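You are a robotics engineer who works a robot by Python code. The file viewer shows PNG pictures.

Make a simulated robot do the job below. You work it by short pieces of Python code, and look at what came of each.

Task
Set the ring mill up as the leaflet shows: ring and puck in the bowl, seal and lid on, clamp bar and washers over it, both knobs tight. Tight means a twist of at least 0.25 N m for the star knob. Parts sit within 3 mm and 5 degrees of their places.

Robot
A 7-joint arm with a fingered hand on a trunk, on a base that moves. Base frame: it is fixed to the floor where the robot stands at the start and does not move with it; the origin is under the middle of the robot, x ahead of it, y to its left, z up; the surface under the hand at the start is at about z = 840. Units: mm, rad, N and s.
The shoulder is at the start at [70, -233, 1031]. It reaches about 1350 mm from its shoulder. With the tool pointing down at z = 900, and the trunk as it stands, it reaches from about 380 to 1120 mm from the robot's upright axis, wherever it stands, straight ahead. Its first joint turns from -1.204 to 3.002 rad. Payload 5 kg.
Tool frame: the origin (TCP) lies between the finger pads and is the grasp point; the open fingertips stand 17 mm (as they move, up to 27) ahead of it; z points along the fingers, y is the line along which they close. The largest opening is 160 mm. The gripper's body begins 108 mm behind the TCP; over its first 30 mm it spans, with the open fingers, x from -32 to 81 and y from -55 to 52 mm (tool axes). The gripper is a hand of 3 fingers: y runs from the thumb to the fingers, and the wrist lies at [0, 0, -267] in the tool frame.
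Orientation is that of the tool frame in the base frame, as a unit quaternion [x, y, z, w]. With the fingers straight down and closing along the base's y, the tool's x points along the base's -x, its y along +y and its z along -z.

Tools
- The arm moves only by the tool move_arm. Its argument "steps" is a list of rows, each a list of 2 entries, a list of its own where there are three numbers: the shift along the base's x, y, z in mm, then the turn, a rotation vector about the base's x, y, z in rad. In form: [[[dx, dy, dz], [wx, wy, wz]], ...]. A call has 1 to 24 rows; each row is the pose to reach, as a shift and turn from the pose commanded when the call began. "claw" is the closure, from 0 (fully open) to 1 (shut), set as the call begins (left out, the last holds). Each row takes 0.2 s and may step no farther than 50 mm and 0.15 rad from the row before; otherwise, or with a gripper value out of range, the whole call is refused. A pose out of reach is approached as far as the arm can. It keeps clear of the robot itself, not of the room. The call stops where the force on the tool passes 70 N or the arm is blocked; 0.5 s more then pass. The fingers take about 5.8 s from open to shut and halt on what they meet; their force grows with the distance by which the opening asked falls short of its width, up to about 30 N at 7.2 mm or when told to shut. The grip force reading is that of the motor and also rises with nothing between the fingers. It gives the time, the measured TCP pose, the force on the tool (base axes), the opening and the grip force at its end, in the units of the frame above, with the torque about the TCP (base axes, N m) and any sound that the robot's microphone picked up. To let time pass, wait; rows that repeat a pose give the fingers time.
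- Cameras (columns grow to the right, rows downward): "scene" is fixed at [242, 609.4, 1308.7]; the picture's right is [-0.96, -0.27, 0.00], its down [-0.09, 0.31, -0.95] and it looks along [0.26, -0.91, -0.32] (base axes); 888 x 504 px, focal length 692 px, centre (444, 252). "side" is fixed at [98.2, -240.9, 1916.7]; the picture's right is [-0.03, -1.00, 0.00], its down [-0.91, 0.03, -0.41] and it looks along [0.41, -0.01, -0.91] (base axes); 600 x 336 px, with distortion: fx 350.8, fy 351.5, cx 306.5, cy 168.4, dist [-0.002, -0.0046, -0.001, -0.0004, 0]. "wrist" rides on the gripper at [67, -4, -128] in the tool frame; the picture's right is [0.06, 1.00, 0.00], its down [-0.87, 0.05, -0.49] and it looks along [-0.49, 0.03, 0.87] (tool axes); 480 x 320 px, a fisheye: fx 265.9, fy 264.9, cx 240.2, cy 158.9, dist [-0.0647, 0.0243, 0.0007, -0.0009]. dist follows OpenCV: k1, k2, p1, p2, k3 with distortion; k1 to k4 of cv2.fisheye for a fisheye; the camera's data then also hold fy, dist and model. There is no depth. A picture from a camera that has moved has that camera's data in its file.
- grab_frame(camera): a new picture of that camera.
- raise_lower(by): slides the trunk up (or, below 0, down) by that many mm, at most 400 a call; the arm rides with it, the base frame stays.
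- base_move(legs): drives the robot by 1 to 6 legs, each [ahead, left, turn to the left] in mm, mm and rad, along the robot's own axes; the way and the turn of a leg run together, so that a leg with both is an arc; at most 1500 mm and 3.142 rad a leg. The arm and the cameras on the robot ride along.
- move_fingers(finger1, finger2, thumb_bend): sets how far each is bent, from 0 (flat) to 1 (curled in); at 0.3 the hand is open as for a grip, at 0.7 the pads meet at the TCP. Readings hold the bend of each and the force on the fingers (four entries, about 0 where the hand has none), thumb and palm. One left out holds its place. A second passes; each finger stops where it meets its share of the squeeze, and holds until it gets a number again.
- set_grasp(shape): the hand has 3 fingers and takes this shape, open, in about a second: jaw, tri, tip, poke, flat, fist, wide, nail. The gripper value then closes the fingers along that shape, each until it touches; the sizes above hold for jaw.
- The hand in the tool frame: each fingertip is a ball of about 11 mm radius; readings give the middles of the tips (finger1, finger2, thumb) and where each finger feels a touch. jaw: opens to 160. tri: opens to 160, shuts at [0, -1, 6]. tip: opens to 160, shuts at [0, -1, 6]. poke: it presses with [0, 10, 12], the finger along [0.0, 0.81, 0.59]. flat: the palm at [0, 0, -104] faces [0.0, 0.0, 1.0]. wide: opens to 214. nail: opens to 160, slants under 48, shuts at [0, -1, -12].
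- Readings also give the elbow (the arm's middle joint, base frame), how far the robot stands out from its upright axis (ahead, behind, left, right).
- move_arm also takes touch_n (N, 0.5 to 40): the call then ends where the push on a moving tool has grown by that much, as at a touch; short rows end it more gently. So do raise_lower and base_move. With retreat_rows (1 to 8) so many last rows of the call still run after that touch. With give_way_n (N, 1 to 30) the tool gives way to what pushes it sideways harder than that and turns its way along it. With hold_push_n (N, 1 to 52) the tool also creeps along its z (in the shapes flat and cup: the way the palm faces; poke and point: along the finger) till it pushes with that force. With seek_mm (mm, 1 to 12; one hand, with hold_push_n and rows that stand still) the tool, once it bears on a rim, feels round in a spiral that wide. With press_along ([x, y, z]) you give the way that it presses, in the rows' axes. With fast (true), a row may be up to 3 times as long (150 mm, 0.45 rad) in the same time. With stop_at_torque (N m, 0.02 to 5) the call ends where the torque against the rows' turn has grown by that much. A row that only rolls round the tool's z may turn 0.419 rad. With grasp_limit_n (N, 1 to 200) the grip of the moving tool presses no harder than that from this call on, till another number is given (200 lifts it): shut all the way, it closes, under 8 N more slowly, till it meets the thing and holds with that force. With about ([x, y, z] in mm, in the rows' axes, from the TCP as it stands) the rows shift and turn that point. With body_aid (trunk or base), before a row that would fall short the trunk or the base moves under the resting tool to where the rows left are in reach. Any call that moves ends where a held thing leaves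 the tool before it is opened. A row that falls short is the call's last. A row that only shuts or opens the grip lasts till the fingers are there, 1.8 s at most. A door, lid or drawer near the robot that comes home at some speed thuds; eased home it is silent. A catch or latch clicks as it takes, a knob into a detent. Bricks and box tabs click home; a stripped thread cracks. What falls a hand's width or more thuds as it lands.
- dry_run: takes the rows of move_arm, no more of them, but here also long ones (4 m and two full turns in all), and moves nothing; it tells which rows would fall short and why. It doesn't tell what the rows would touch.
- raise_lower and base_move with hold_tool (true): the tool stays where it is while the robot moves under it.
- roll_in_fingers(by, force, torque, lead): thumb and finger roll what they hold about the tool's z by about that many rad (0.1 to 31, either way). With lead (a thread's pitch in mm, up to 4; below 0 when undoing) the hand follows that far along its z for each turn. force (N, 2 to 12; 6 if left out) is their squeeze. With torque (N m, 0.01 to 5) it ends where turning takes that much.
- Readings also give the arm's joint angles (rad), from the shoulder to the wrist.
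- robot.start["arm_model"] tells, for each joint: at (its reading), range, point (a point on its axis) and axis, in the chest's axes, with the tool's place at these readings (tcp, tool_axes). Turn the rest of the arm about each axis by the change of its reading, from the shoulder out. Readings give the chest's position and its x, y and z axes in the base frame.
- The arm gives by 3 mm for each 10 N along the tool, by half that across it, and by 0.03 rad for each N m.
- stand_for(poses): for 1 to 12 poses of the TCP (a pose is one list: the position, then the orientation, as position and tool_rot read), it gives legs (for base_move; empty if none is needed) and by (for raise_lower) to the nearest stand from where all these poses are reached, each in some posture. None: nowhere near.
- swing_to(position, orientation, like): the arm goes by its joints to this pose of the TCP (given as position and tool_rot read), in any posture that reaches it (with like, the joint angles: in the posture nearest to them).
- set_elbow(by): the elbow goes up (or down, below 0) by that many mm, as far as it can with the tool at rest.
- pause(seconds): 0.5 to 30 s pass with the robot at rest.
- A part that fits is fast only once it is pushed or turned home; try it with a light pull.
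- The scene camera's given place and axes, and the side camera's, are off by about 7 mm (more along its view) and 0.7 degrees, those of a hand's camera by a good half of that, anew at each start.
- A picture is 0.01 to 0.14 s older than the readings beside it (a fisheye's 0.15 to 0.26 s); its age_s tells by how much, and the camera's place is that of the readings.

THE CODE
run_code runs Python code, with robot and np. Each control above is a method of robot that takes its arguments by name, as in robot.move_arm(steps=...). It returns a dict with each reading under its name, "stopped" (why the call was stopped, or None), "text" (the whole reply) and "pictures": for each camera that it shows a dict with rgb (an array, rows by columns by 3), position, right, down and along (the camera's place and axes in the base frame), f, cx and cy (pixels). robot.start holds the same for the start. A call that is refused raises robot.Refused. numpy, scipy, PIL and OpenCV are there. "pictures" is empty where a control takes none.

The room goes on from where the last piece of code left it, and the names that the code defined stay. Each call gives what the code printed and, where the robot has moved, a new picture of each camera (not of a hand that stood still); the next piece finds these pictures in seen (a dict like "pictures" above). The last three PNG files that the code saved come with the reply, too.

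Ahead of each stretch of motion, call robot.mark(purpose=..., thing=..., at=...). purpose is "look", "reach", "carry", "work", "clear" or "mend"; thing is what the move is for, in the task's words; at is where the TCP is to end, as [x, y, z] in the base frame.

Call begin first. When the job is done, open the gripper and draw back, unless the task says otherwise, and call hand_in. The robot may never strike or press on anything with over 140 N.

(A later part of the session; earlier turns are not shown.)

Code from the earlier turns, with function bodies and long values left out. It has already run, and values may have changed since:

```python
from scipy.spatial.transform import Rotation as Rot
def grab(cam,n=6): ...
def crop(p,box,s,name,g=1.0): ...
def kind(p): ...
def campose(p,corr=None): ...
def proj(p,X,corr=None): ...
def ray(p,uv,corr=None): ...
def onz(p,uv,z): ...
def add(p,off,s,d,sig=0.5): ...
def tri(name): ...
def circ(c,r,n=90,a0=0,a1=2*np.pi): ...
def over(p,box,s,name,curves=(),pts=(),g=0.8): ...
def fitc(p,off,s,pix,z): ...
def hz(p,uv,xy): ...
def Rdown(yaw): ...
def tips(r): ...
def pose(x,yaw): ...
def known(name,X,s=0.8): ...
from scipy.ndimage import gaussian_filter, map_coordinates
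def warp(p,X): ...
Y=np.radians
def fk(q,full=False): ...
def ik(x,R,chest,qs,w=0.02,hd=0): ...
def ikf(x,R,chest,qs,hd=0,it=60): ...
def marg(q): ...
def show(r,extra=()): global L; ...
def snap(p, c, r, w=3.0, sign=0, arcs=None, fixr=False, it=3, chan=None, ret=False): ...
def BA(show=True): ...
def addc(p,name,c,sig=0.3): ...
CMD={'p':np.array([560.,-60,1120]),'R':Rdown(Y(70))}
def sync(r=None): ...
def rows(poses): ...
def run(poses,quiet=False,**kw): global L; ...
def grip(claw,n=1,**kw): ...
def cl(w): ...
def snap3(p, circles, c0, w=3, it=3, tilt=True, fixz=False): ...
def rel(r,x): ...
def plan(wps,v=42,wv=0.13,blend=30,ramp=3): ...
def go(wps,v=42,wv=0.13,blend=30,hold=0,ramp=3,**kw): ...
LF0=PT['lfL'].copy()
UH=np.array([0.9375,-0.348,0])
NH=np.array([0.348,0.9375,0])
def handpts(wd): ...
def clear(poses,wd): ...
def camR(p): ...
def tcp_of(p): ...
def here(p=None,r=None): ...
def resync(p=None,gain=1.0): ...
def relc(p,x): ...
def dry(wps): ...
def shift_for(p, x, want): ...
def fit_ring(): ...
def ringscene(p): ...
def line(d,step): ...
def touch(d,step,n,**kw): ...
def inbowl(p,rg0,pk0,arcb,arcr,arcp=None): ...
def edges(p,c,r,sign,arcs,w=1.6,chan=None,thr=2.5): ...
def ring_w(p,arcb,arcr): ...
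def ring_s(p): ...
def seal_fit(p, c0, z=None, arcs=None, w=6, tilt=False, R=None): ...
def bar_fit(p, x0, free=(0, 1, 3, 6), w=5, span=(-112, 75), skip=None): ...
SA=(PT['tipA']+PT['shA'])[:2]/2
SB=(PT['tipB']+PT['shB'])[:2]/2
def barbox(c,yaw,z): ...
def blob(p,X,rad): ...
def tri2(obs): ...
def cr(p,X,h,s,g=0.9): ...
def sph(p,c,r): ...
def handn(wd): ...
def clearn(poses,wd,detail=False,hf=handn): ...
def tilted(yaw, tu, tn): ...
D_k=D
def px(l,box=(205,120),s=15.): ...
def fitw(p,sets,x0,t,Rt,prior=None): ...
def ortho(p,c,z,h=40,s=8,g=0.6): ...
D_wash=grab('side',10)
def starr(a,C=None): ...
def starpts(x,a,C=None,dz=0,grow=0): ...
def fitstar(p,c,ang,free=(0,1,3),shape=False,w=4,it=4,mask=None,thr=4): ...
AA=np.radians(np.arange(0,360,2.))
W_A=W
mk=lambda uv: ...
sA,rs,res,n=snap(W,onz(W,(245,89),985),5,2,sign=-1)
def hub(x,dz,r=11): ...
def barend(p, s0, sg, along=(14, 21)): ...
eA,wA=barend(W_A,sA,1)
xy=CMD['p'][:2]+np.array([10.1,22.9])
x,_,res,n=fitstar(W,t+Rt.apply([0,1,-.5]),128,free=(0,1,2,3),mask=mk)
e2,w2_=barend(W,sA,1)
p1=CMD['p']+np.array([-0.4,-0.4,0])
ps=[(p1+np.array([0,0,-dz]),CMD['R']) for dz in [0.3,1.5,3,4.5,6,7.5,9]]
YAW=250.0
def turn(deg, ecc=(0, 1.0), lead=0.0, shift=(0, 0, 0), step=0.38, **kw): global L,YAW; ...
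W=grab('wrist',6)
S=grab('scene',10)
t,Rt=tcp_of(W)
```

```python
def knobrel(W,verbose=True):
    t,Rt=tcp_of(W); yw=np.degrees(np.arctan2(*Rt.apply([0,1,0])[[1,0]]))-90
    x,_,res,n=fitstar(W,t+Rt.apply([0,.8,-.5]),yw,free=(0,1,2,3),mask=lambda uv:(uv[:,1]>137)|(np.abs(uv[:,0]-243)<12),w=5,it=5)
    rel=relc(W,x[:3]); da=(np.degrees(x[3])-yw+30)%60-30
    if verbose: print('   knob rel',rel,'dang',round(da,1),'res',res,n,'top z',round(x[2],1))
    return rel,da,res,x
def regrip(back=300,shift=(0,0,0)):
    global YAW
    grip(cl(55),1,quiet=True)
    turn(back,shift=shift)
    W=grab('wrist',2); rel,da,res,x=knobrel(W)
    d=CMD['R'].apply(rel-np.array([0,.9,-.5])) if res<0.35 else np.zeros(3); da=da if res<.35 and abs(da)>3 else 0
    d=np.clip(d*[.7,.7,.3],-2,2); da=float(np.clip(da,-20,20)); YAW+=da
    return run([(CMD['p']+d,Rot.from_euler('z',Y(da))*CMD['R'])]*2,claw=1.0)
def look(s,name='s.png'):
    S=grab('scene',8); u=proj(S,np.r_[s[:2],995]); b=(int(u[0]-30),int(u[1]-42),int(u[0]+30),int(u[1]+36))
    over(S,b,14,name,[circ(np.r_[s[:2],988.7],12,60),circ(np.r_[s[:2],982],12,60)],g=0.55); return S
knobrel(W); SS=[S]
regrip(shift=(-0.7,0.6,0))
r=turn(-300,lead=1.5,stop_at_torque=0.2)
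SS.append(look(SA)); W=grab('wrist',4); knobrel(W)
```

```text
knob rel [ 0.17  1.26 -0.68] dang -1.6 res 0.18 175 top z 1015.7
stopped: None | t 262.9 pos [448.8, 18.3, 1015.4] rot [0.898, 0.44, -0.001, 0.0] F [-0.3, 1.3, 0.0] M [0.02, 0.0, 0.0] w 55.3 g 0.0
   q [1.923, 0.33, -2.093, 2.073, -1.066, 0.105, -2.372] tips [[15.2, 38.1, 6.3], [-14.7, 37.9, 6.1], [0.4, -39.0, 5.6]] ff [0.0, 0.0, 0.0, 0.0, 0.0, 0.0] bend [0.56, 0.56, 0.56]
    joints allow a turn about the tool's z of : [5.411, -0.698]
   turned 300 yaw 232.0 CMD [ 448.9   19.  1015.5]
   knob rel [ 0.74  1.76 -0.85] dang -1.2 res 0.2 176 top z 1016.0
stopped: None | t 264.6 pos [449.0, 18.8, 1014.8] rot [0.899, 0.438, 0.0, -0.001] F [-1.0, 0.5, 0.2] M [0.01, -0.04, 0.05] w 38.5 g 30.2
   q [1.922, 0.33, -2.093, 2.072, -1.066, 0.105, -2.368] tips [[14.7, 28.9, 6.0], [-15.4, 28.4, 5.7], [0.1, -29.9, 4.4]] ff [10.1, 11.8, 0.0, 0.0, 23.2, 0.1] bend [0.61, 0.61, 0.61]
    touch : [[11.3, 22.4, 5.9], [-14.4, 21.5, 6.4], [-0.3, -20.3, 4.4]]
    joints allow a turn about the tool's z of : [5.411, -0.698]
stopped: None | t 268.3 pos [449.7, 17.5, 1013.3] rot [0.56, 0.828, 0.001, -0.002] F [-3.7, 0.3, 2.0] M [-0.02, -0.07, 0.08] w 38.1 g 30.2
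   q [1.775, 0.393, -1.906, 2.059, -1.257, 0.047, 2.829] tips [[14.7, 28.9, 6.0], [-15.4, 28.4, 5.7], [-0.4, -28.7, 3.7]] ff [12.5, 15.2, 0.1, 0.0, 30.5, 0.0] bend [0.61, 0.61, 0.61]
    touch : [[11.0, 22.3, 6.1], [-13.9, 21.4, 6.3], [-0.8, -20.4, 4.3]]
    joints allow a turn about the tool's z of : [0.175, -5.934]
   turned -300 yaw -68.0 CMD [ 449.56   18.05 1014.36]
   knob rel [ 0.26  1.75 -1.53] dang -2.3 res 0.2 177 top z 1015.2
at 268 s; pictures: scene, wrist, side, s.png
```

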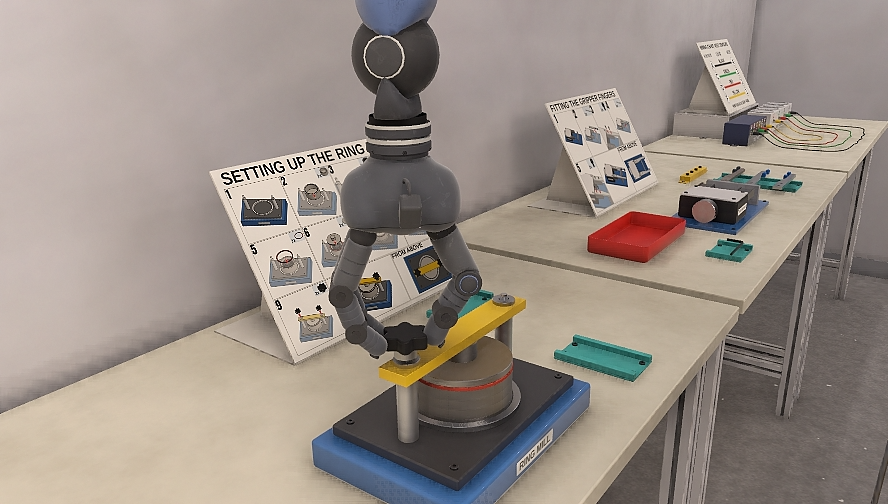

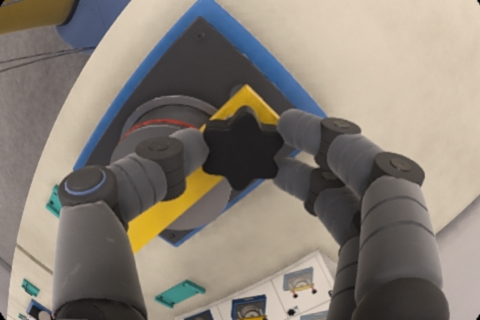

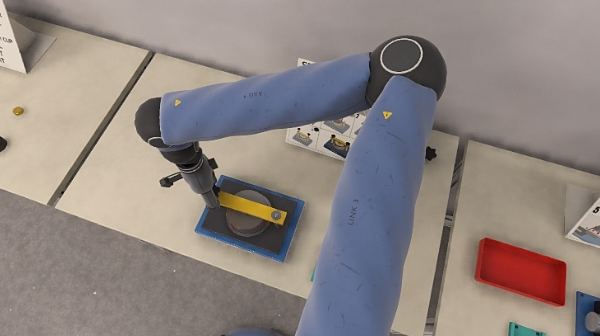

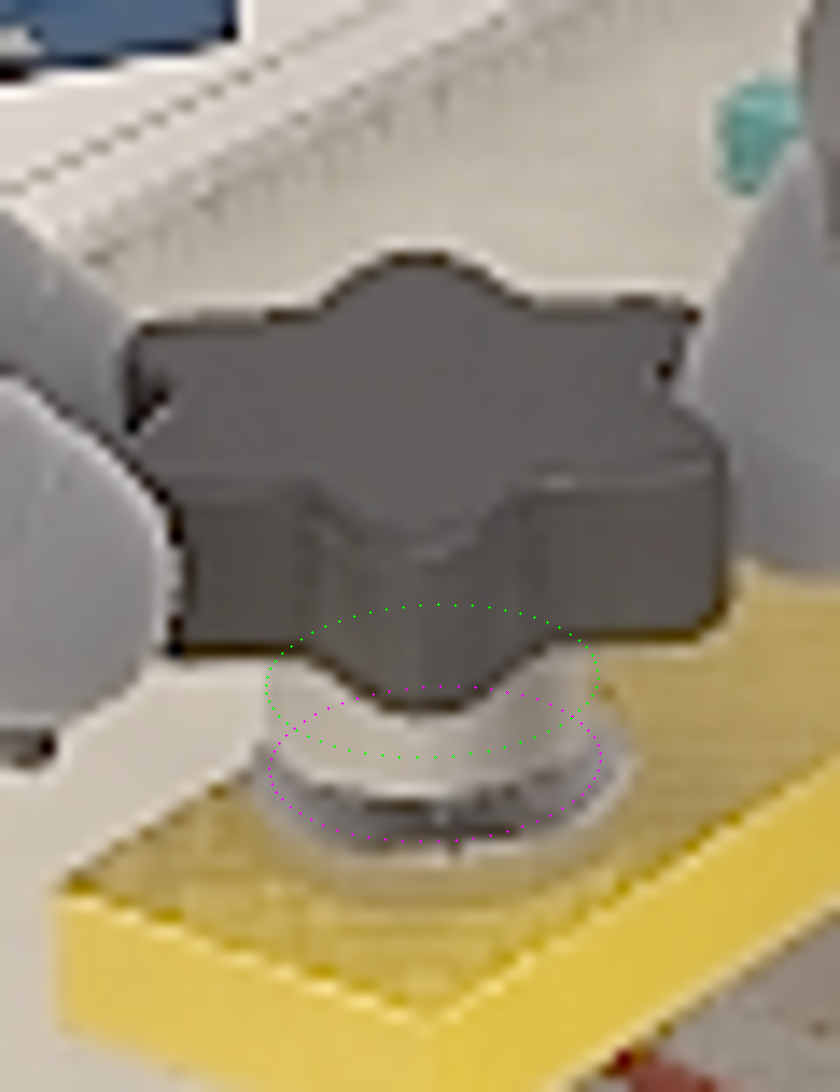

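```python
ECC=(0.1,1.5)
def regrip(back=300,shift=(0,0,0)):
    global YAW
    grip(cl(55),1,quiet=True)
    turn(back,ecc=ECC,shift=shift)
    W=grab('wrist',1); rel,da,res,x=knobrel(W)
    d=CMD['R'].apply(rel-np.array([.1,1.4,-.6])) if res<0.35 else np.zeros(3); da=da if res<.35 and abs(da)>4 else 0
    d=np.clip(d*[.6,.6,.3],-2,2); da=float(np.clip(da,-20,20)); YAW+=da
    return run([(CMD['p']+d,Rot.from_euler('z',Y(da))*CMD['R'])]*2,claw=1.0,quiet=True)
for i in range(2):
    regrip(shift=(-0.7,0,0.3) if i==0 else (0,0,0))
    r=turn(-300,ecc=ECC,lead=1.5,stop_at_torque=0.2)
    if r['stopped']: break
SS.append(look(SA)); W=grab('wrist',4); knobrel(W)
```

```text
stopped: None | t 273.1 pos [449.0, 19.6, 1012.5] rot [0.899, 0.438, 0.0, -0.001] F [-0.3, 0.0, 1.0] M [0.01, -0.01, -0.04] w 55.3 g 0.0
   q [2.04, 0.248, -2.257, 2.084, -0.88, 0.143, -2.325] tips [[14.5, 37.7, 6.2], [-15.5, 38.3, 6.1], [0.3, -39.9, 5.4]] ff [0.1, 0.0, 0.1, 0.1, 0.0, 0.0] bend [0.56, 0.56, 0.56]
    joints allow a turn about the tool's z of : [5.411, -0.698]
   turned 300 yaw 232.0 CMD [ 448.96   19.55 1014.66]
   knob rel [ 1.09  2.16 -1.67] dang -2.6 res 0.19 175 top z 1015.9
stopped: None | t 278.3 pos [449.5, 20.0, 1010.5] rot [0.56, 0.829, 0.001, -0.004] F [-5.8, 2.1, 0.0] M [0.04, -0.04, 0.08] w 38.0 g 30.5
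   q [1.782, 0.387, -1.92, 2.058, -1.241, 0.051, 2.831] tips [[14.5, 28.6, 6.0], [-15.0, 29.0, 5.8], [0.0, -29.2, 4.4]] ff [12.0, 14.1, 0.1, 0.1, 30.2, 0.0] bend [0.62, 0.61, 0.61]
    touch : [[8.7, 23.5, 4.9], [-14.7, 22.2, 6.7], [-0.7, -21.5, 3.8]]
    joints allow a turn about the tool's z of : [0.175, -5.934]
   turned -300 yaw -68.0 CMD [ 449.58   18.25 1013.73]
stopped: None | t 283.8 pos [450.1, 20.4, 1011.0] rot [0.899, 0.438, 0.002, -0.001] F [-0.3, 0.1, 0.8] M [-0.02, 0.0, -0.03] w 55.7 g 0.0
   q [2.051, 0.236, -2.276, 2.082, -0.857, 0.145, -2.32] tips [[14.8, 38.4, 5.8], [-15.3, 37.8, 6.1], [0.1, -39.0, 5.3]] ff [0.0, 0.0, 0.1, 0.0, 0.0, 0.1] bend [0.56, 0.56, 0.56]
    joints allow a turn about the tool's z of : [5.411, -0.698]
   turned 300 yaw 232.0 CMD [ 449.69   19.74 1013.73]
   knob rel [-0.45  1.5  -0.5 ] dang -4.0 res 0.2 180 top z 1013.7
stopped: None | t 288.9 pos [447.5, 18.5, 1009.9] rot [0.562, 0.827, 0.001, -0.003] F [-5.4, 4.6, -0.8] M [0.1, -0.03, 0.05] w 37.4 g 29.7
   q [1.787, 0.387, -1.93, 2.061, -1.23, 0.049, 2.836] tips [[14.8, 27.6, 5.2], [-14.3, 29.1, 6.4], [-0.2, -28.9, 4.2]] ff [12.7, 15.1, 0.0, 0.0, 31.0, 0.1] bend [0.62, 0.61, 0.61]
    touch : [[9.7, 23.7, 5.6], [-14.3, 22.1, 6.0], [-1.4, -20.0, 4.1]]
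    joints allow a turn about the tool's z of : [0.175, -5.934]
   turned -300 yaw -68.0 CMD [ 449.42   17.95 1012.45]
   knob rel [-0.67  2.25 -1.89] dang -4.9 res 0.19 168 top z 1013.6
at 289 s; pictures: scene, wrist, side, s.png
```

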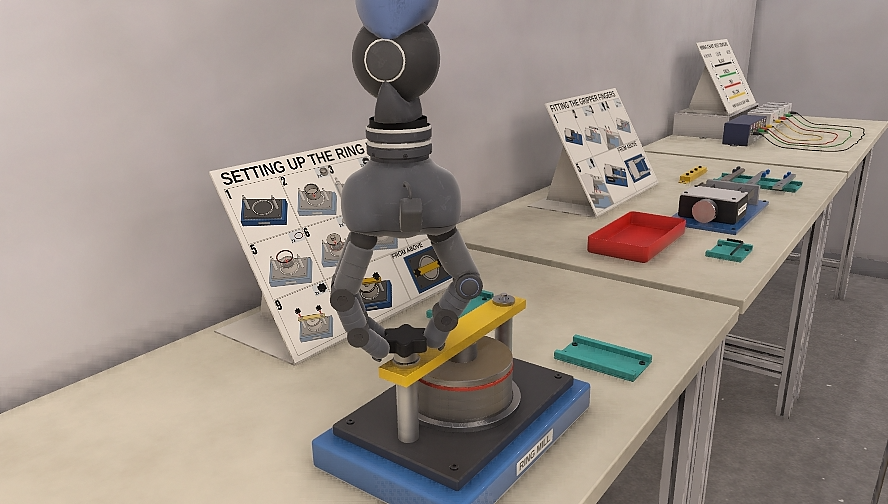

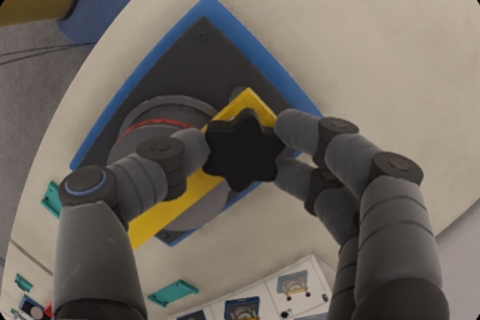

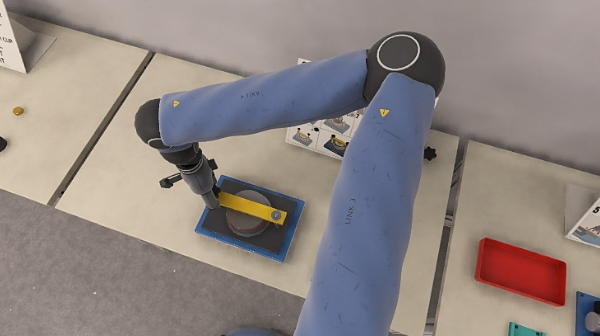

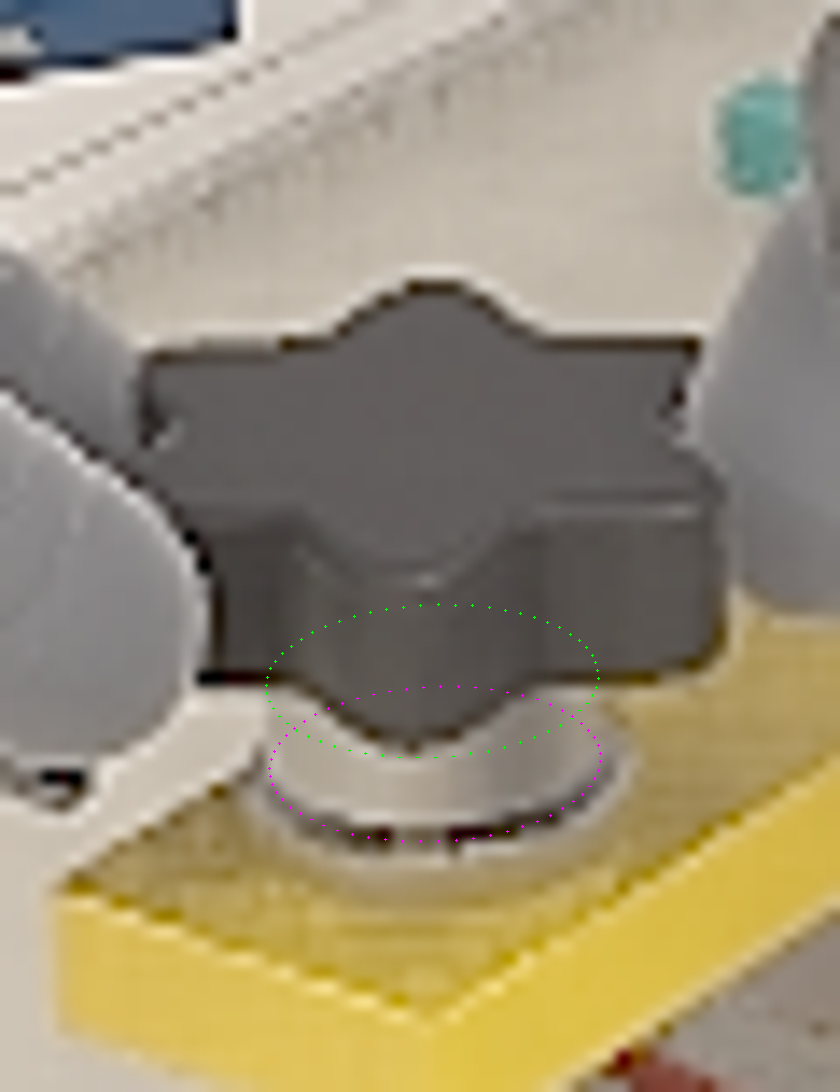

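```python
def turnp(steps,ecc=None,lead=1.5,shift=(0,0,0),**kw):
    global YAW,L
    e=np.r_[ECC if ecc is None else ecc,0]; R0=CMD['R']; p0=CMD['p'].copy(); A=-np.cumsum(steps)
    off=lambda a,f=1: R0.apply(e)-(Rot.from_euler('z',a)*R0).apply(e)+np.array(shift)*f+[0,0,lead*a/(2*np.pi)]
    r=robot.move_arm(steps=[[[float(v) for v in off(a,a/A[-1])],[0.,0.,float(a)]] for a in A],**kw)
    got=A[-1]
    if r['stopped']:
        est=-(r['joint angles'][6]-L['joint angles'][6]); m=(Rot.from_quat(r['tool_rot'])*R0.inv()).as_rotvec()[2]
        got=m+2*np.pi*np.round((est-m)/(2*np.pi))
    CMD['p']=p0+off(got,got/A[-1]); CMD['R']=Rot.from_euler('z',got)*R0; YAW+=np.degrees(got)
    show(r); print('   turned',round(np.degrees(got),1),'yaw',round(YAW,1),'CMD',CMD['p']); return r
regrip(shift=(-0.5,0.3,0.5))
r=turnp([.19,.38,.38,.38,.32,.26,.22]+[.17]*17,shift=(-0.9,0.5,0),stop_at_torque=0.18)
SS.append(look(SA)); W=grab('wrist',4); knobrel(W)
```

```text
stopped: None | t 294.7 pos [449.3, 20.0, 1011.9] rot [0.898, 0.439, 0.0, 0.0] F [0.2, 0.5, 0.6] M [0.02, -0.01, 0.0] w 56.1 g 0.0
   q [2.039, 0.246, -2.258, 2.082, -0.88, 0.141, -2.327] tips [[15.0, 37.8, 6.5], [-14.6, 38.4, 6.2], [-0.3, -39.1, 4.0]] ff [0.1, 0.0, 0.0, 0.0, 0.0, 0.0] bend [0.56, 0.56, 0.56]
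    joints allow a turn about the tool's z of : [5.411, -0.698]
   turned 300 yaw 232.0 CMD [ 449.03   19.75 1012.95]
   knob rel [ 0.71  1.33 -0.66] dang -6.2 res 0.15 176 top z 1012.8
stopped: stopped in row 24: the torque grew by the amount asked; the commanded pose is now the measured one | t 301.0 pos [448.6, 18.7, 1010.4] rot [0.499, 0.866, 0.001, -0.002] F [-0.1, 1.3, 1.2] M [0.03, -0.03, 0.1] w 38.3 g 29.6
   q [1.784, 0.384, -1.927, 2.059, -1.237, 0.045, 2.688] tips [[14.9, 28.7, 5.1], [-15.5, 29.8, 6.1], [0.7, -30.2, 4.1]] ff [11.8, 14.9, 0.0, 0.0, 26.9, 0.0] bend [0.61, 0.6, 0.6]
    touch : [[10.3, 23.1, 5.6], [-14.0, 21.9, 5.8], [-0.1, -21.0, 3.8]]
    joints allow a turn about the tool's z of : [0.349, -5.76]
    stopped in row 24 : the torque grew by the amount asked; the commanded pose is now the measured one
   turned -285.7 yaw -59.9 CMD [ 448.22   18.74 1011.77]
   knob rel [-0.64  1.37 -0.95] dang 0.2 res 0.19 175 top z 1011.6
at 301 s; pictures: scene, wrist, side, s.png
```

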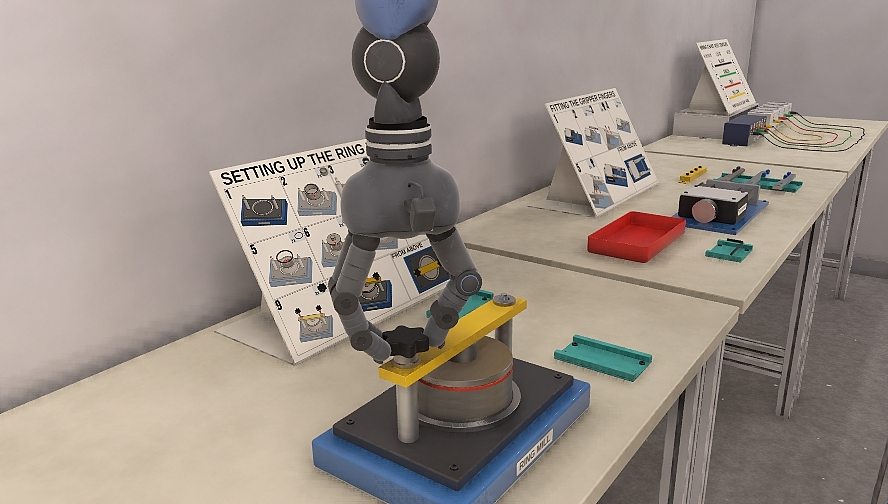

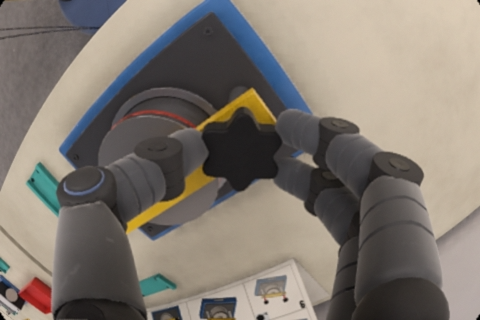

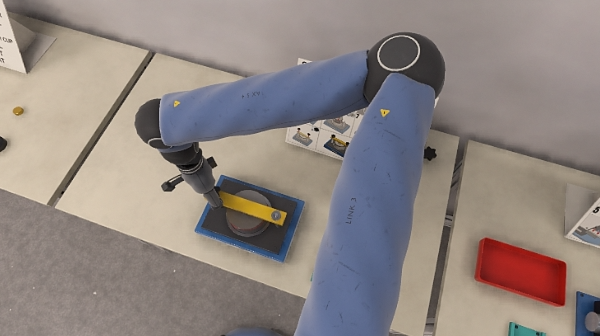

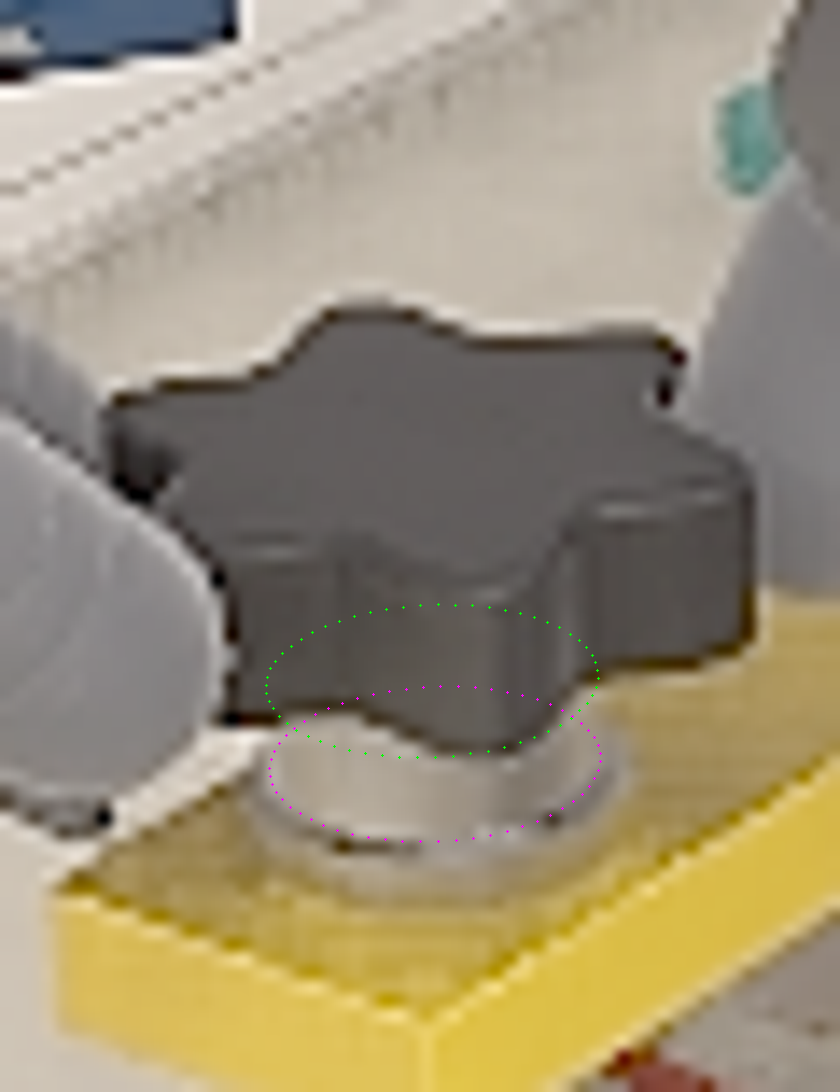

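```python
rel,da,res,x0=knobrel(W)
r=turnp([.04]*8,stop_at_torque=0.36)
W=grab('wrist',4); rel,da,res,x1=knobrel(W); print('knob turned',np.degrees(x1[3]-x0[3]))
print(r['text'][-300:])
```

```text
knob rel [-0.64  1.37 -0.95] dang 0.2 res 0.19 175 top z 1011.6
stopped: stopped in row 5: the torque grew by the amount asked; the commanded pose is now the measured one | t 302.8 pos [448.7, 18.8, 1010.4] rot [0.552, 0.834, 0.001, 0.001] F [0.3, 2.4, 1.0] M [-0.02, 0.03, 0.2] w 38.3 g 29.7
   q [1.773, 0.387, -1.913, 2.061, -1.251, 0.037, 2.817] tips [[14.9, 28.7, 5.1], [-15.5, 29.8, 6.1], [-0.5, -29.3, 3.7]] ff [13.5, 15.2, 0.1, 0.0, 26.3, 0.0] bend [0.61, 0.6, 0.6]
    touch : [[11.0, 22.0, 6.1], [-15.0, 22.7, 5.5], [-0.3, -20.7, 4.0]]
    joints allow a turn about the tool's z of : [0.175, -5.934]
    stopped in row 5 : the torque grew by the amount asked; the commanded pose is now the measured one
   turned -7.1 yaw -67.0 CMD [ 448.13   18.9  1011.75]
   knob rel [-0.62  1.48 -1.07] dang 0.8 res 0.2 176 top z 1011.8
knob turned -6.701646886199755
 x, y, heading: [-167.5, 30.3, -0.003]
stands out: [699.0, 280.0, 280.0, 502.0]
chest position: [-161.0, 27.7, 1410.3]
chest axes: [[1.0, -0.002, -0.0047], [0.0021, 1.0, 0.0024], [0.0047, -0.0024, 1.0]]
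stopped in row 5: the torque grew by the amount asked; the commanded pose is now the measured one
at 303 s; pictures: scene, wrist, side
```

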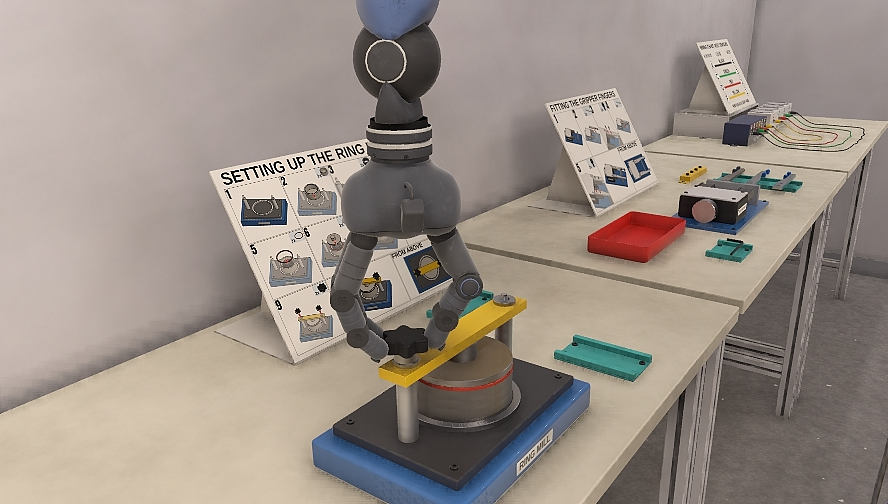

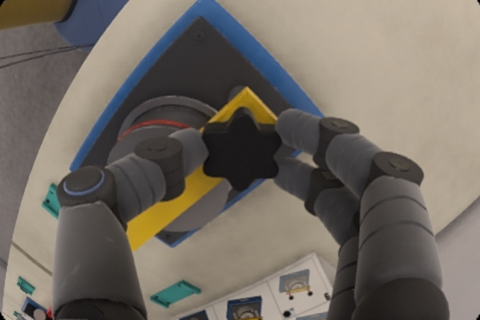

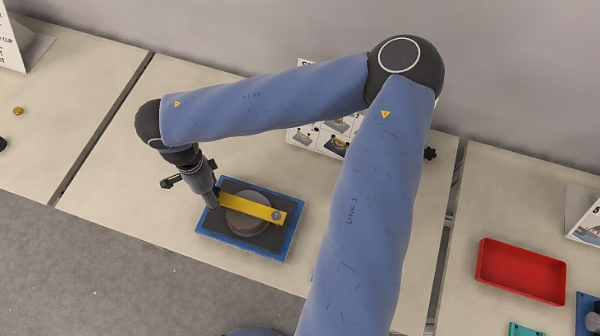

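```python
for p_ in (D_k,D_wash):
    x,_,res,n=fitstar(p_,[620,-663,865],-5,w=1.5); print(x[:3],np.degrees(x[3]),res,n)
x,_,res,n=fitstar(D_k,[483,-624,865],9,w=1.5); print('k1 check',x[:3],np.degrees(x[3]),res,n)
k2=np.array([620.3,-663.5,867.]); print((k2-LF0)@UH,(k2-LF0)@NH)
for yw in (55,115):
    print(yw,[clear([(k2+[0,0,dz],Rdown(Y(yw)))],60)['leaf'] for dz in (0,15,30,50)])
Rk2=Rdown(Y(115)); p0=CMD['p'].copy()
wps=[(p0+[0,0,40],None,1.6),(np.array([425,-230,1055.]),Rdown(Y(5))),(np.array([450,-600,1005.]),Rdown(Y(85))),(k2-45*NH-40*UH+[0,0,55],Rk2),(k2+[0,0,27],Rk2,1.4)]
pp=plan(wps); print(len(pp),clear(pp,60),[clear([q_],60)['leaf'] for q_ in pp]); dry(wps+[(k2,Rk2)])
```

```text
[ 620.82 -664.7   865.  ] -0.1806983690677981 0.1 178
[ 621.09 -665.    865.  ] 0.8362222809903629 0.1 142
k1 check [ 482.09 -624.41  865.  ] 8.546979122867267 0.3 240
103.82004211113981 -479.0490841625609
55 [16, 16, 14, 14]
115 [14, 11, 8, 6]
31 {'leaf': 9, 'wall': 53, 'post': 33} [318, 325, 327, 319, 312, 306, 301, 299, 297, 296, 287, 276, 261, 242, 224, 206, 188, 171, 155, 139, 123, 109, 100, 80, 55, 42, 47, 38, 21, 13, 9]
dry: would fall short: row 4, 5, 6 (row 4: joint 5, 7 at its end (1 is at the shoulder); short by 42.0 mm and 1.449 rad; another posture of the arm reaches the last pose; with body_aid the robot looks for a place from which the rows are in reach)
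at 303 s; pictures: scene, wrist, side
```

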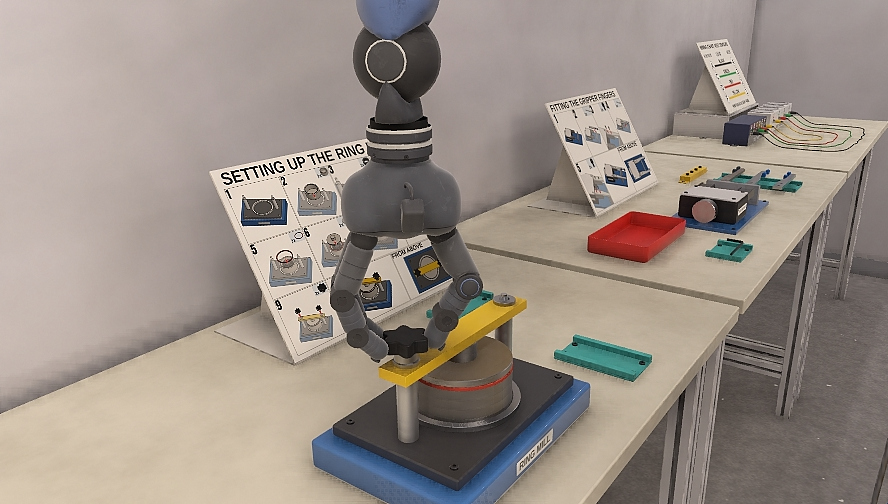

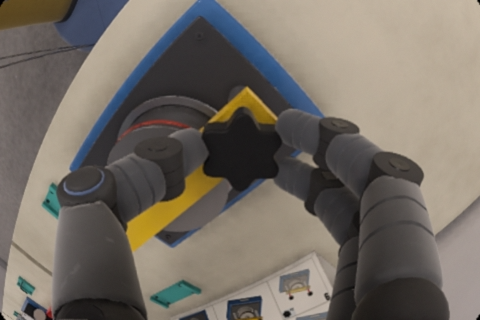

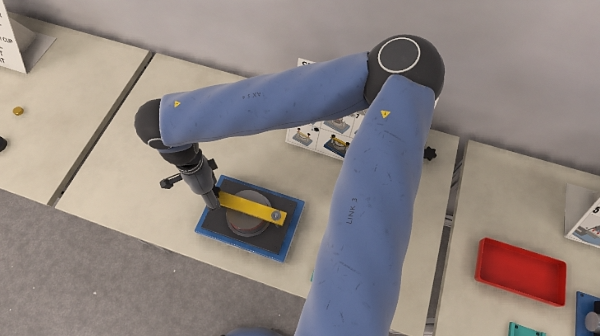

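```python
k2=np.array([621.3,-664.8,867.]); Rk2=Rdown(Y(60.5)); p0=CMD['p'].copy()
wps=[(p0+[0,0,42],None,1.6),(np.array([430,-230,1055.]),Rdown(Y(-20))),(np.array([460,-610,1000.]),Rdown(Y(42))),(k2-35*NH-45*UH+[0,0,55],Rk2),(k2+[0,0,28],Rk2,1.4)]
pp=plan(wps); print(len(pp),clear(pp,60))
if dry(wps+[(k2,Rk2)]) and clear(pp,60)['leaf']>12:
    robot.mark(purpose='clear',thing='star knob',at=[float(v) for v in p0+[0,0,42]])
    grip(cl(58),1)
    robot.mark(purpose='reach',thing='second star knob',at=[621.3,-664.8,867])
    r=go(wps,hold=2,blend=25)
    W=grab('wrist',8); t,Rt=tcp_of(W); print(t,CMD['p'])
    x,_,res,n=fitstar(W,k2,0.5,free=(0,1,2,3),w=6,it=6); print(x[:3],np.degrees(x[3]),res,n,relc(W,x[:3])); xk=x
    over(W,(180,70,310,190),8,'w.png',[starpts(x,AA)],g=0.5)
    S=grab('scene',8); crop(S,(365,280,545,450),6,'s.png',0.8)
```

```text
26 {'leaf': 19, 'wall': 51, 'post': 33}
dry: every row is in reach
stopped: None | t 303.9 pos [448.5, 18.3, 1010.1] rot [0.556, 0.831, 0.001, 0.001] F [0.5, 0.6, 0.1] M [0.01, -0.02, 0.02] w 57.4 g 0.0
   q [1.773, 0.387, -1.913, 2.061, -1.251, 0.037, 2.822] tips [[14.6, 39.8, 5.9], [-14.5, 39.2, 6.7], [0.2, -40.7, 4.6]] ff [0.0, 0.0, 0.0, 0.1, 0.1, 0.0] bend [0.56, 0.55, 0.56]
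    mean force : [0.09, 1.01, 0.38]
    joints allow a turn about the tool's z of : [0.175, -5.934]
stopped: None | t 310.4 pos [621.5, -664.9, 893.5] rot [-0.502, 0.865, 0.002, -0.001] F [0.5, 0.3, -0.4] M [0.02, -0.01, -0.01] w 57.1 g 0.1
   q [1.67, 1.018, -2.129, 1.237, -1.136, 0.197, -0.803] tips [[14.6, 39.8, 5.9], [-14.4, 39.9, 6.7], [0.2, -40.7, 4.6]] ff [0.1, 0.0, 0.0, 0.0, 0.1, 0.0] bend [0.56, 0.55, 0.56]
    mean force : [0.22, 0.16, -0.58]
    joints allow a turn about the tool's z of : [4.014, -2.269]
[ 623.07 -664.69  893.  ] [ 621.3 -664.8  895. ]
[ 622.18 -664.28  868.64] 0.537526716759588 0.19 240 [ 0.12  0.9  24.36]
at 310 s; pictures: scene, wrist, side, w.png, s.png
```

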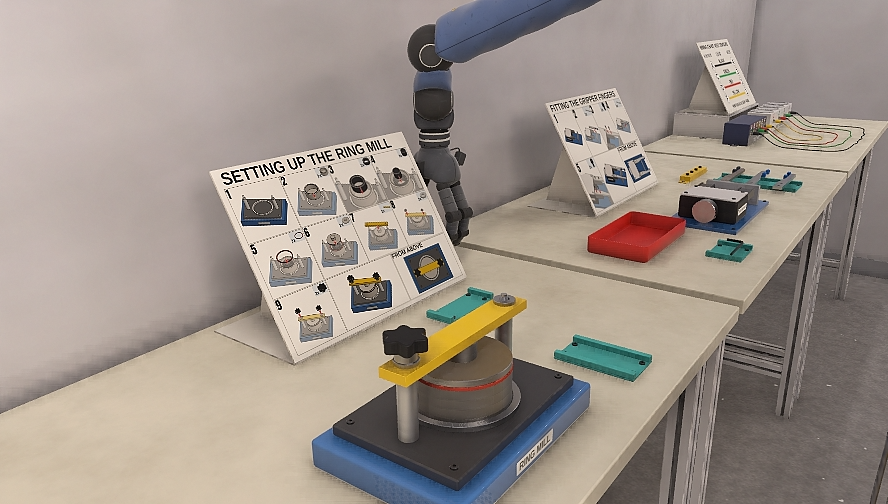

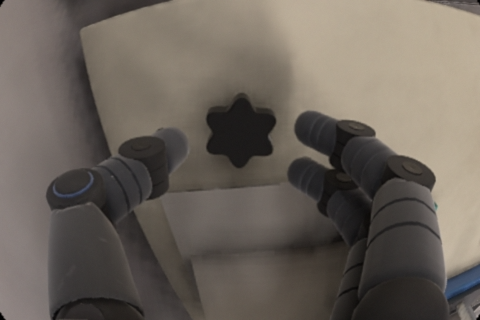

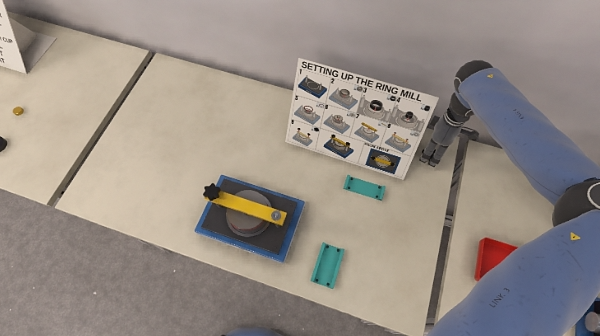

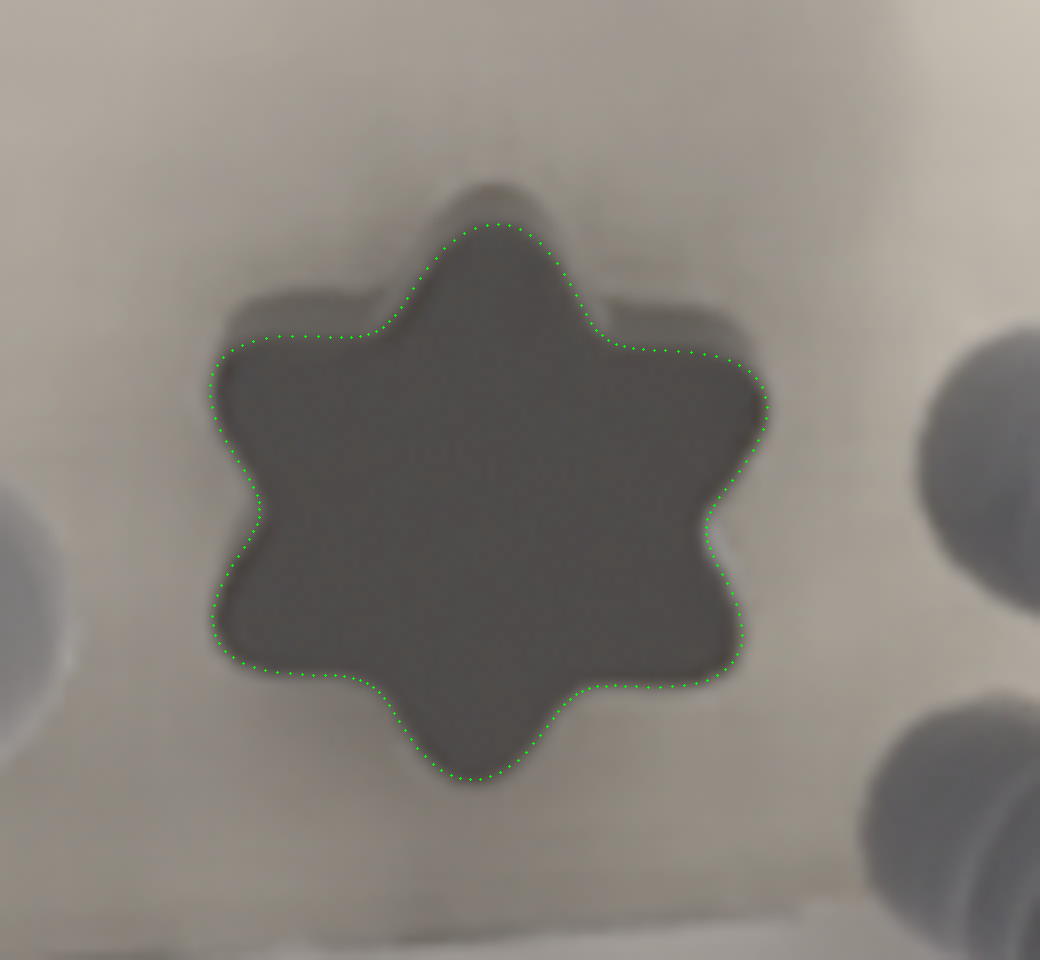

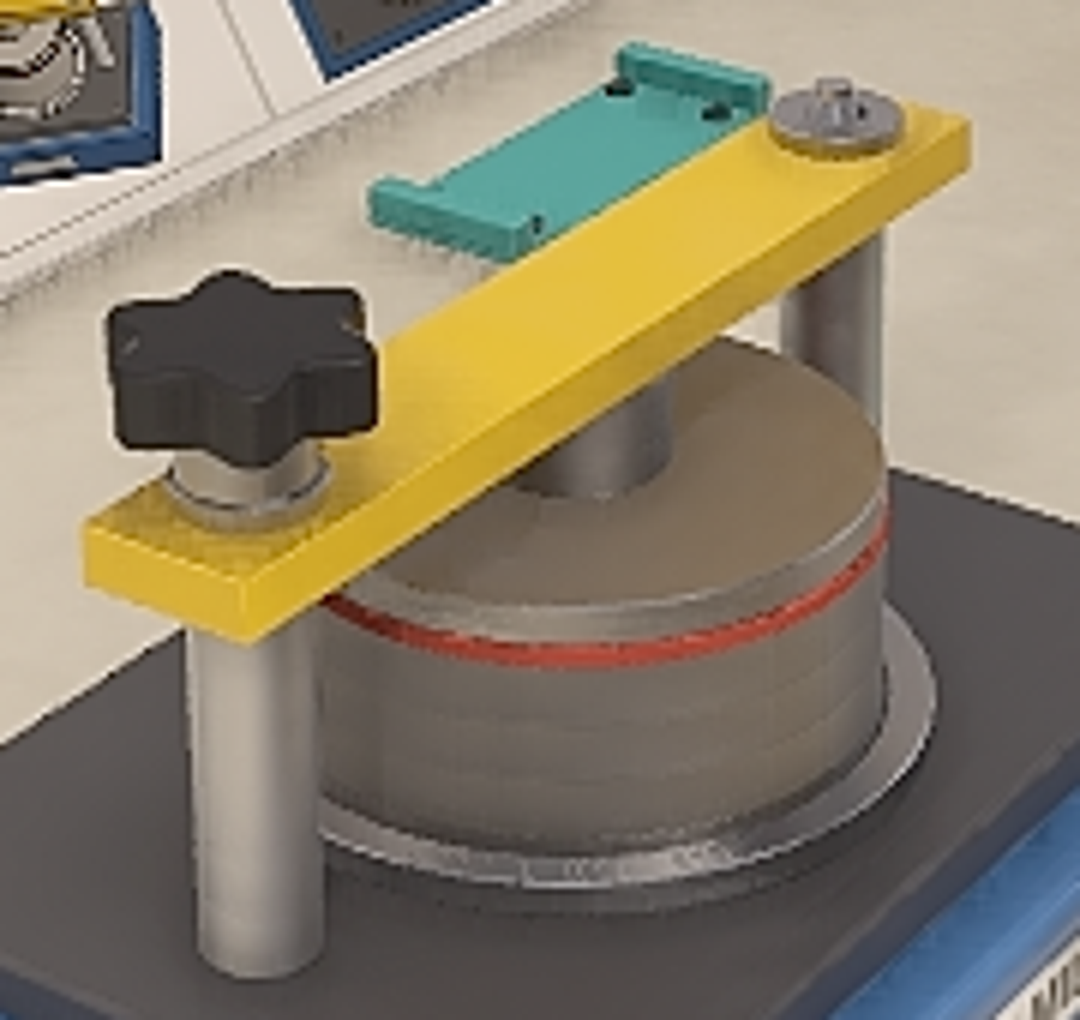

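```python
d=shift_for(W,xk[:3],[0,0.9,-0.4])
go([(CMD['p']+d,Rk2)],v=12,ramp=1,claw=cl(52),quiet=True)
r=grip(1.0,2)
W=grab('wrist',4); rel,da,res,x=knobrel(W)
over(W,(160,90,330,220),7,'w.png',[starpts(x,AA)],g=0.5)
```

```text
stopped: None | t 313.3 pos [621.5, -663.8, 867.2] rot [-0.502, 0.865, 0.002, -0.001] F [-0.3, 0.2, 0.3] M [-0.02, 0.03, 0.02] w 38.9 g 30.3
   q [1.63, 1.007, -2.124, 1.218, -1.103, 0.194, -0.803] tips [[14.6, 28.8, 6.1], [-14.5, 28.1, 5.6], [-0.5, -30.1, 3.9]] ff [13.5, 13.4, 0.0, 0.0, 26.8, 0.0] bend [0.61, 0.61, 0.6]
    mean force : [0.0, 0.16, 0.18]
    touch : [[12.4, 21.6, 6.0], [-12.8, 22.0, 5.4], [0.3, -21.3, 4.1]]
    joints allow a turn about the tool's z of : [4.014, -2.269]
   knob rel [ 0.57  1.1  -1.21] dang 0.6 res 0.19 165 top z 869.6
at 313 s; pictures: scene, wrist, side, w.png
```

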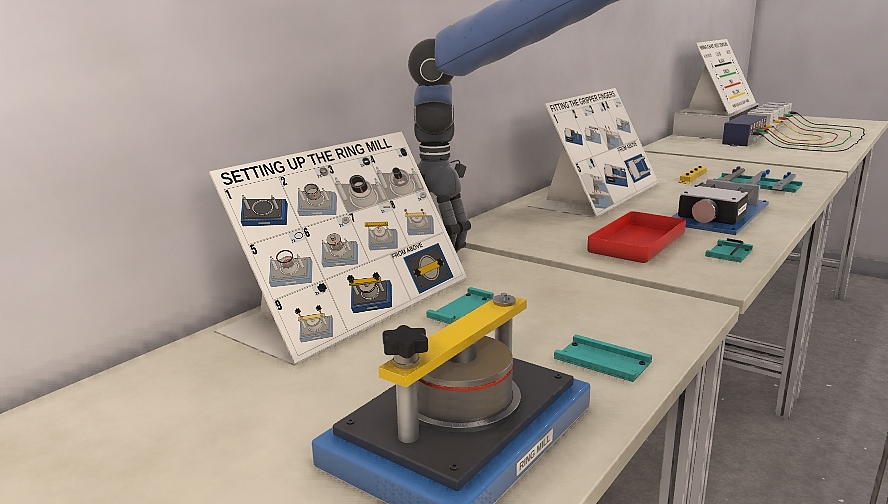

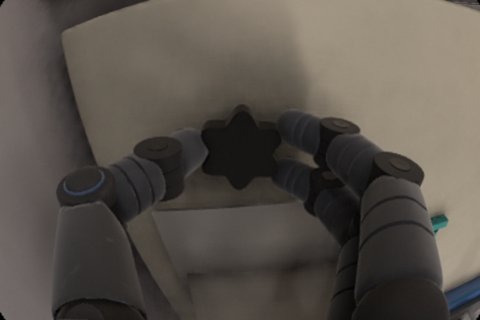

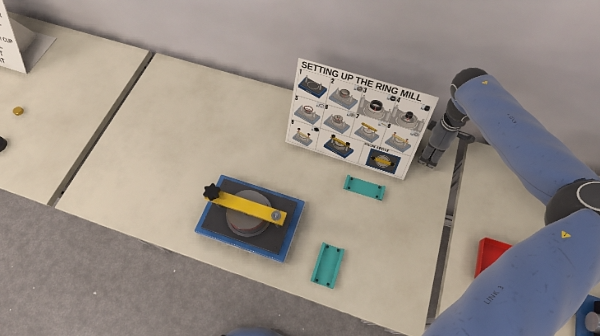

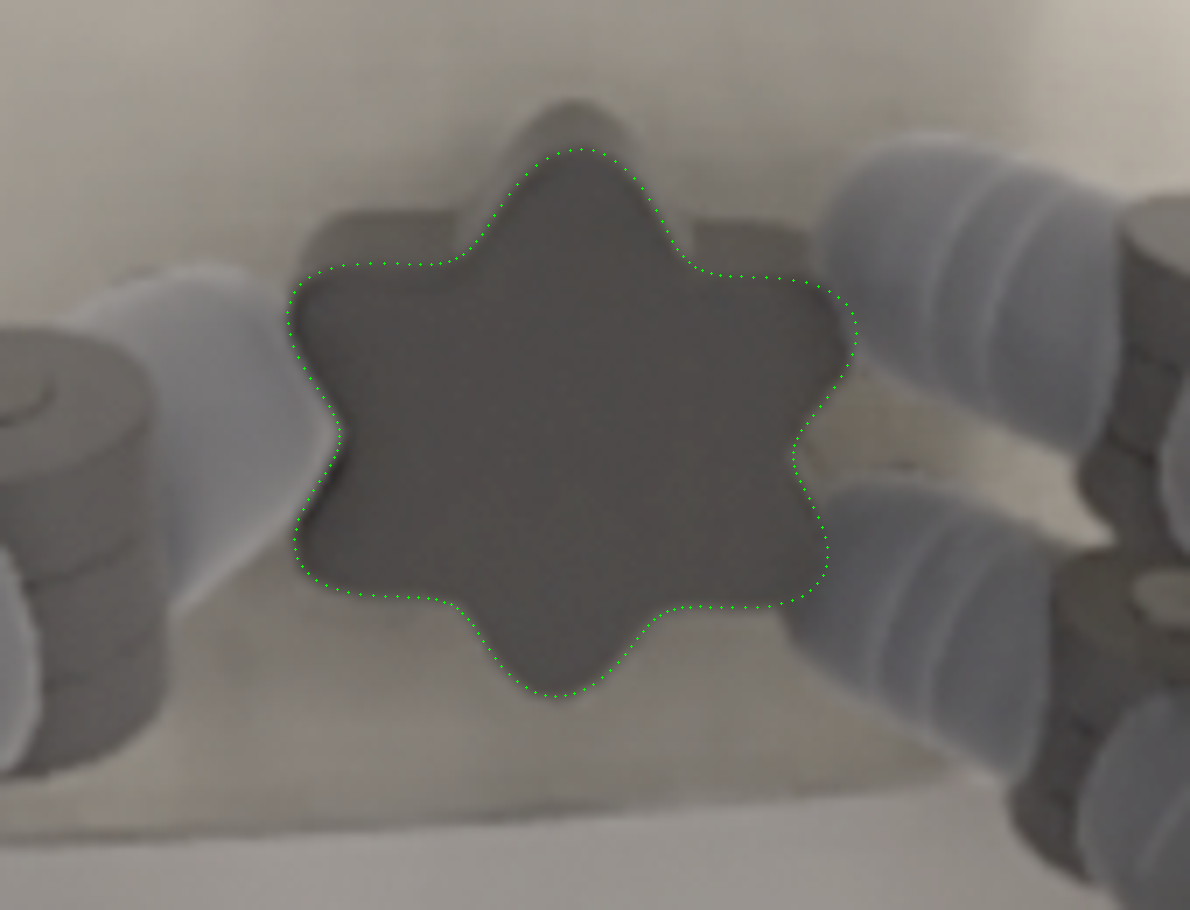

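```python
p0=CMD['p'].copy(); R245=Rdown(Y(245))
pre=np.r_[SB[:2],1027.]-26*NH-1.2*UH
pl=[(p0-6*NH+[0,0,32],60.5,1.6),(k2-35*NH-60*UH+[0,0,85],68,1),(np.array([440,-600,1020.]),118,1),(np.array([372,-330,1050.]),200,1),(np.r_[SB[:2],1040.]-70*NH,238,1),(pre,245,1.2)]
wps=[(a,Rdown(Y(b)),c) for a,b,c in pl]
pp=plan(wps,wv=0.14); print(len(pp),clear(pp,40))
tx=robot.dry_run(steps=[[[float(v) for v in a-p0],[0.,0.,float(Y(b-60.5))]] for a,b,c in pl])['text'].split('\n')[0]; print(tx)
if 'every row is in reach' in tx and clear(pp,40)['leaf']>12 and len(pp)>24:
    robot.mark(purpose='carry',thing='second star knob',at=[383.3,-159.6,1015])
    r=go(wps,wv=0.14,hold=2); YAW=245.0
    W=grab('wrist',10);S=grab('scene',10); t,Rt=tcp_of(W); print(t,CMD['p'])
    rel,da,res,x=knobrel(W)
    over(W,(160,0,330,220),5,'w.png',[starpts(x,AA),circ(np.r_[SB[:2],988.7],3.8,30),circ(np.r_[SB[:2],982],13.8,80)],g=0.6)
    crop(S,(460,230,560,330),9,'s.png',0.7)
```

```text
29 {'leaf': 20, 'wall': 56, 'post': 30}
every row is in reach
stopped: None | t 320.5 pos [375.4, -184.2, 1028.3] rot [0.845, 0.535, 0.001, 0.0] F [0.4, -1.0, -0.1] M [-0.02, -0.04, 0.0] w 39.1 g 30.6
   q [1.908, 0.777, -2.068, 2.342, -1.223, -0.009, -2.766] tips [[14.6, 28.8, 6.1], [-14.5, 28.1, 5.6], [-0.5, -30.1, 3.9]] ff [13.7, 13.6, 0.1, 0.0, 27.1, 0.1] bend [0.61, 0.61, 0.6]
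    mean force : [0.08, 0.18, -0.8]
    touch : [[11.3, 22.1, 5.8], [-13.5, 22.0, 6.2], [-0.1, -21.4, 3.5]]
    joints allow a turn about the tool's z of : [5.76, -0.175]
[ 375.39 -184.8  1029.11] [ 374.41 -183.94 1027.  ]
   knob rel [ 0.37  1.05 -0.58] dang 1.0 res 0.2 177 top z 1029.7
at 321 s; pictures: scene, wrist, side, w.png, s.png
```

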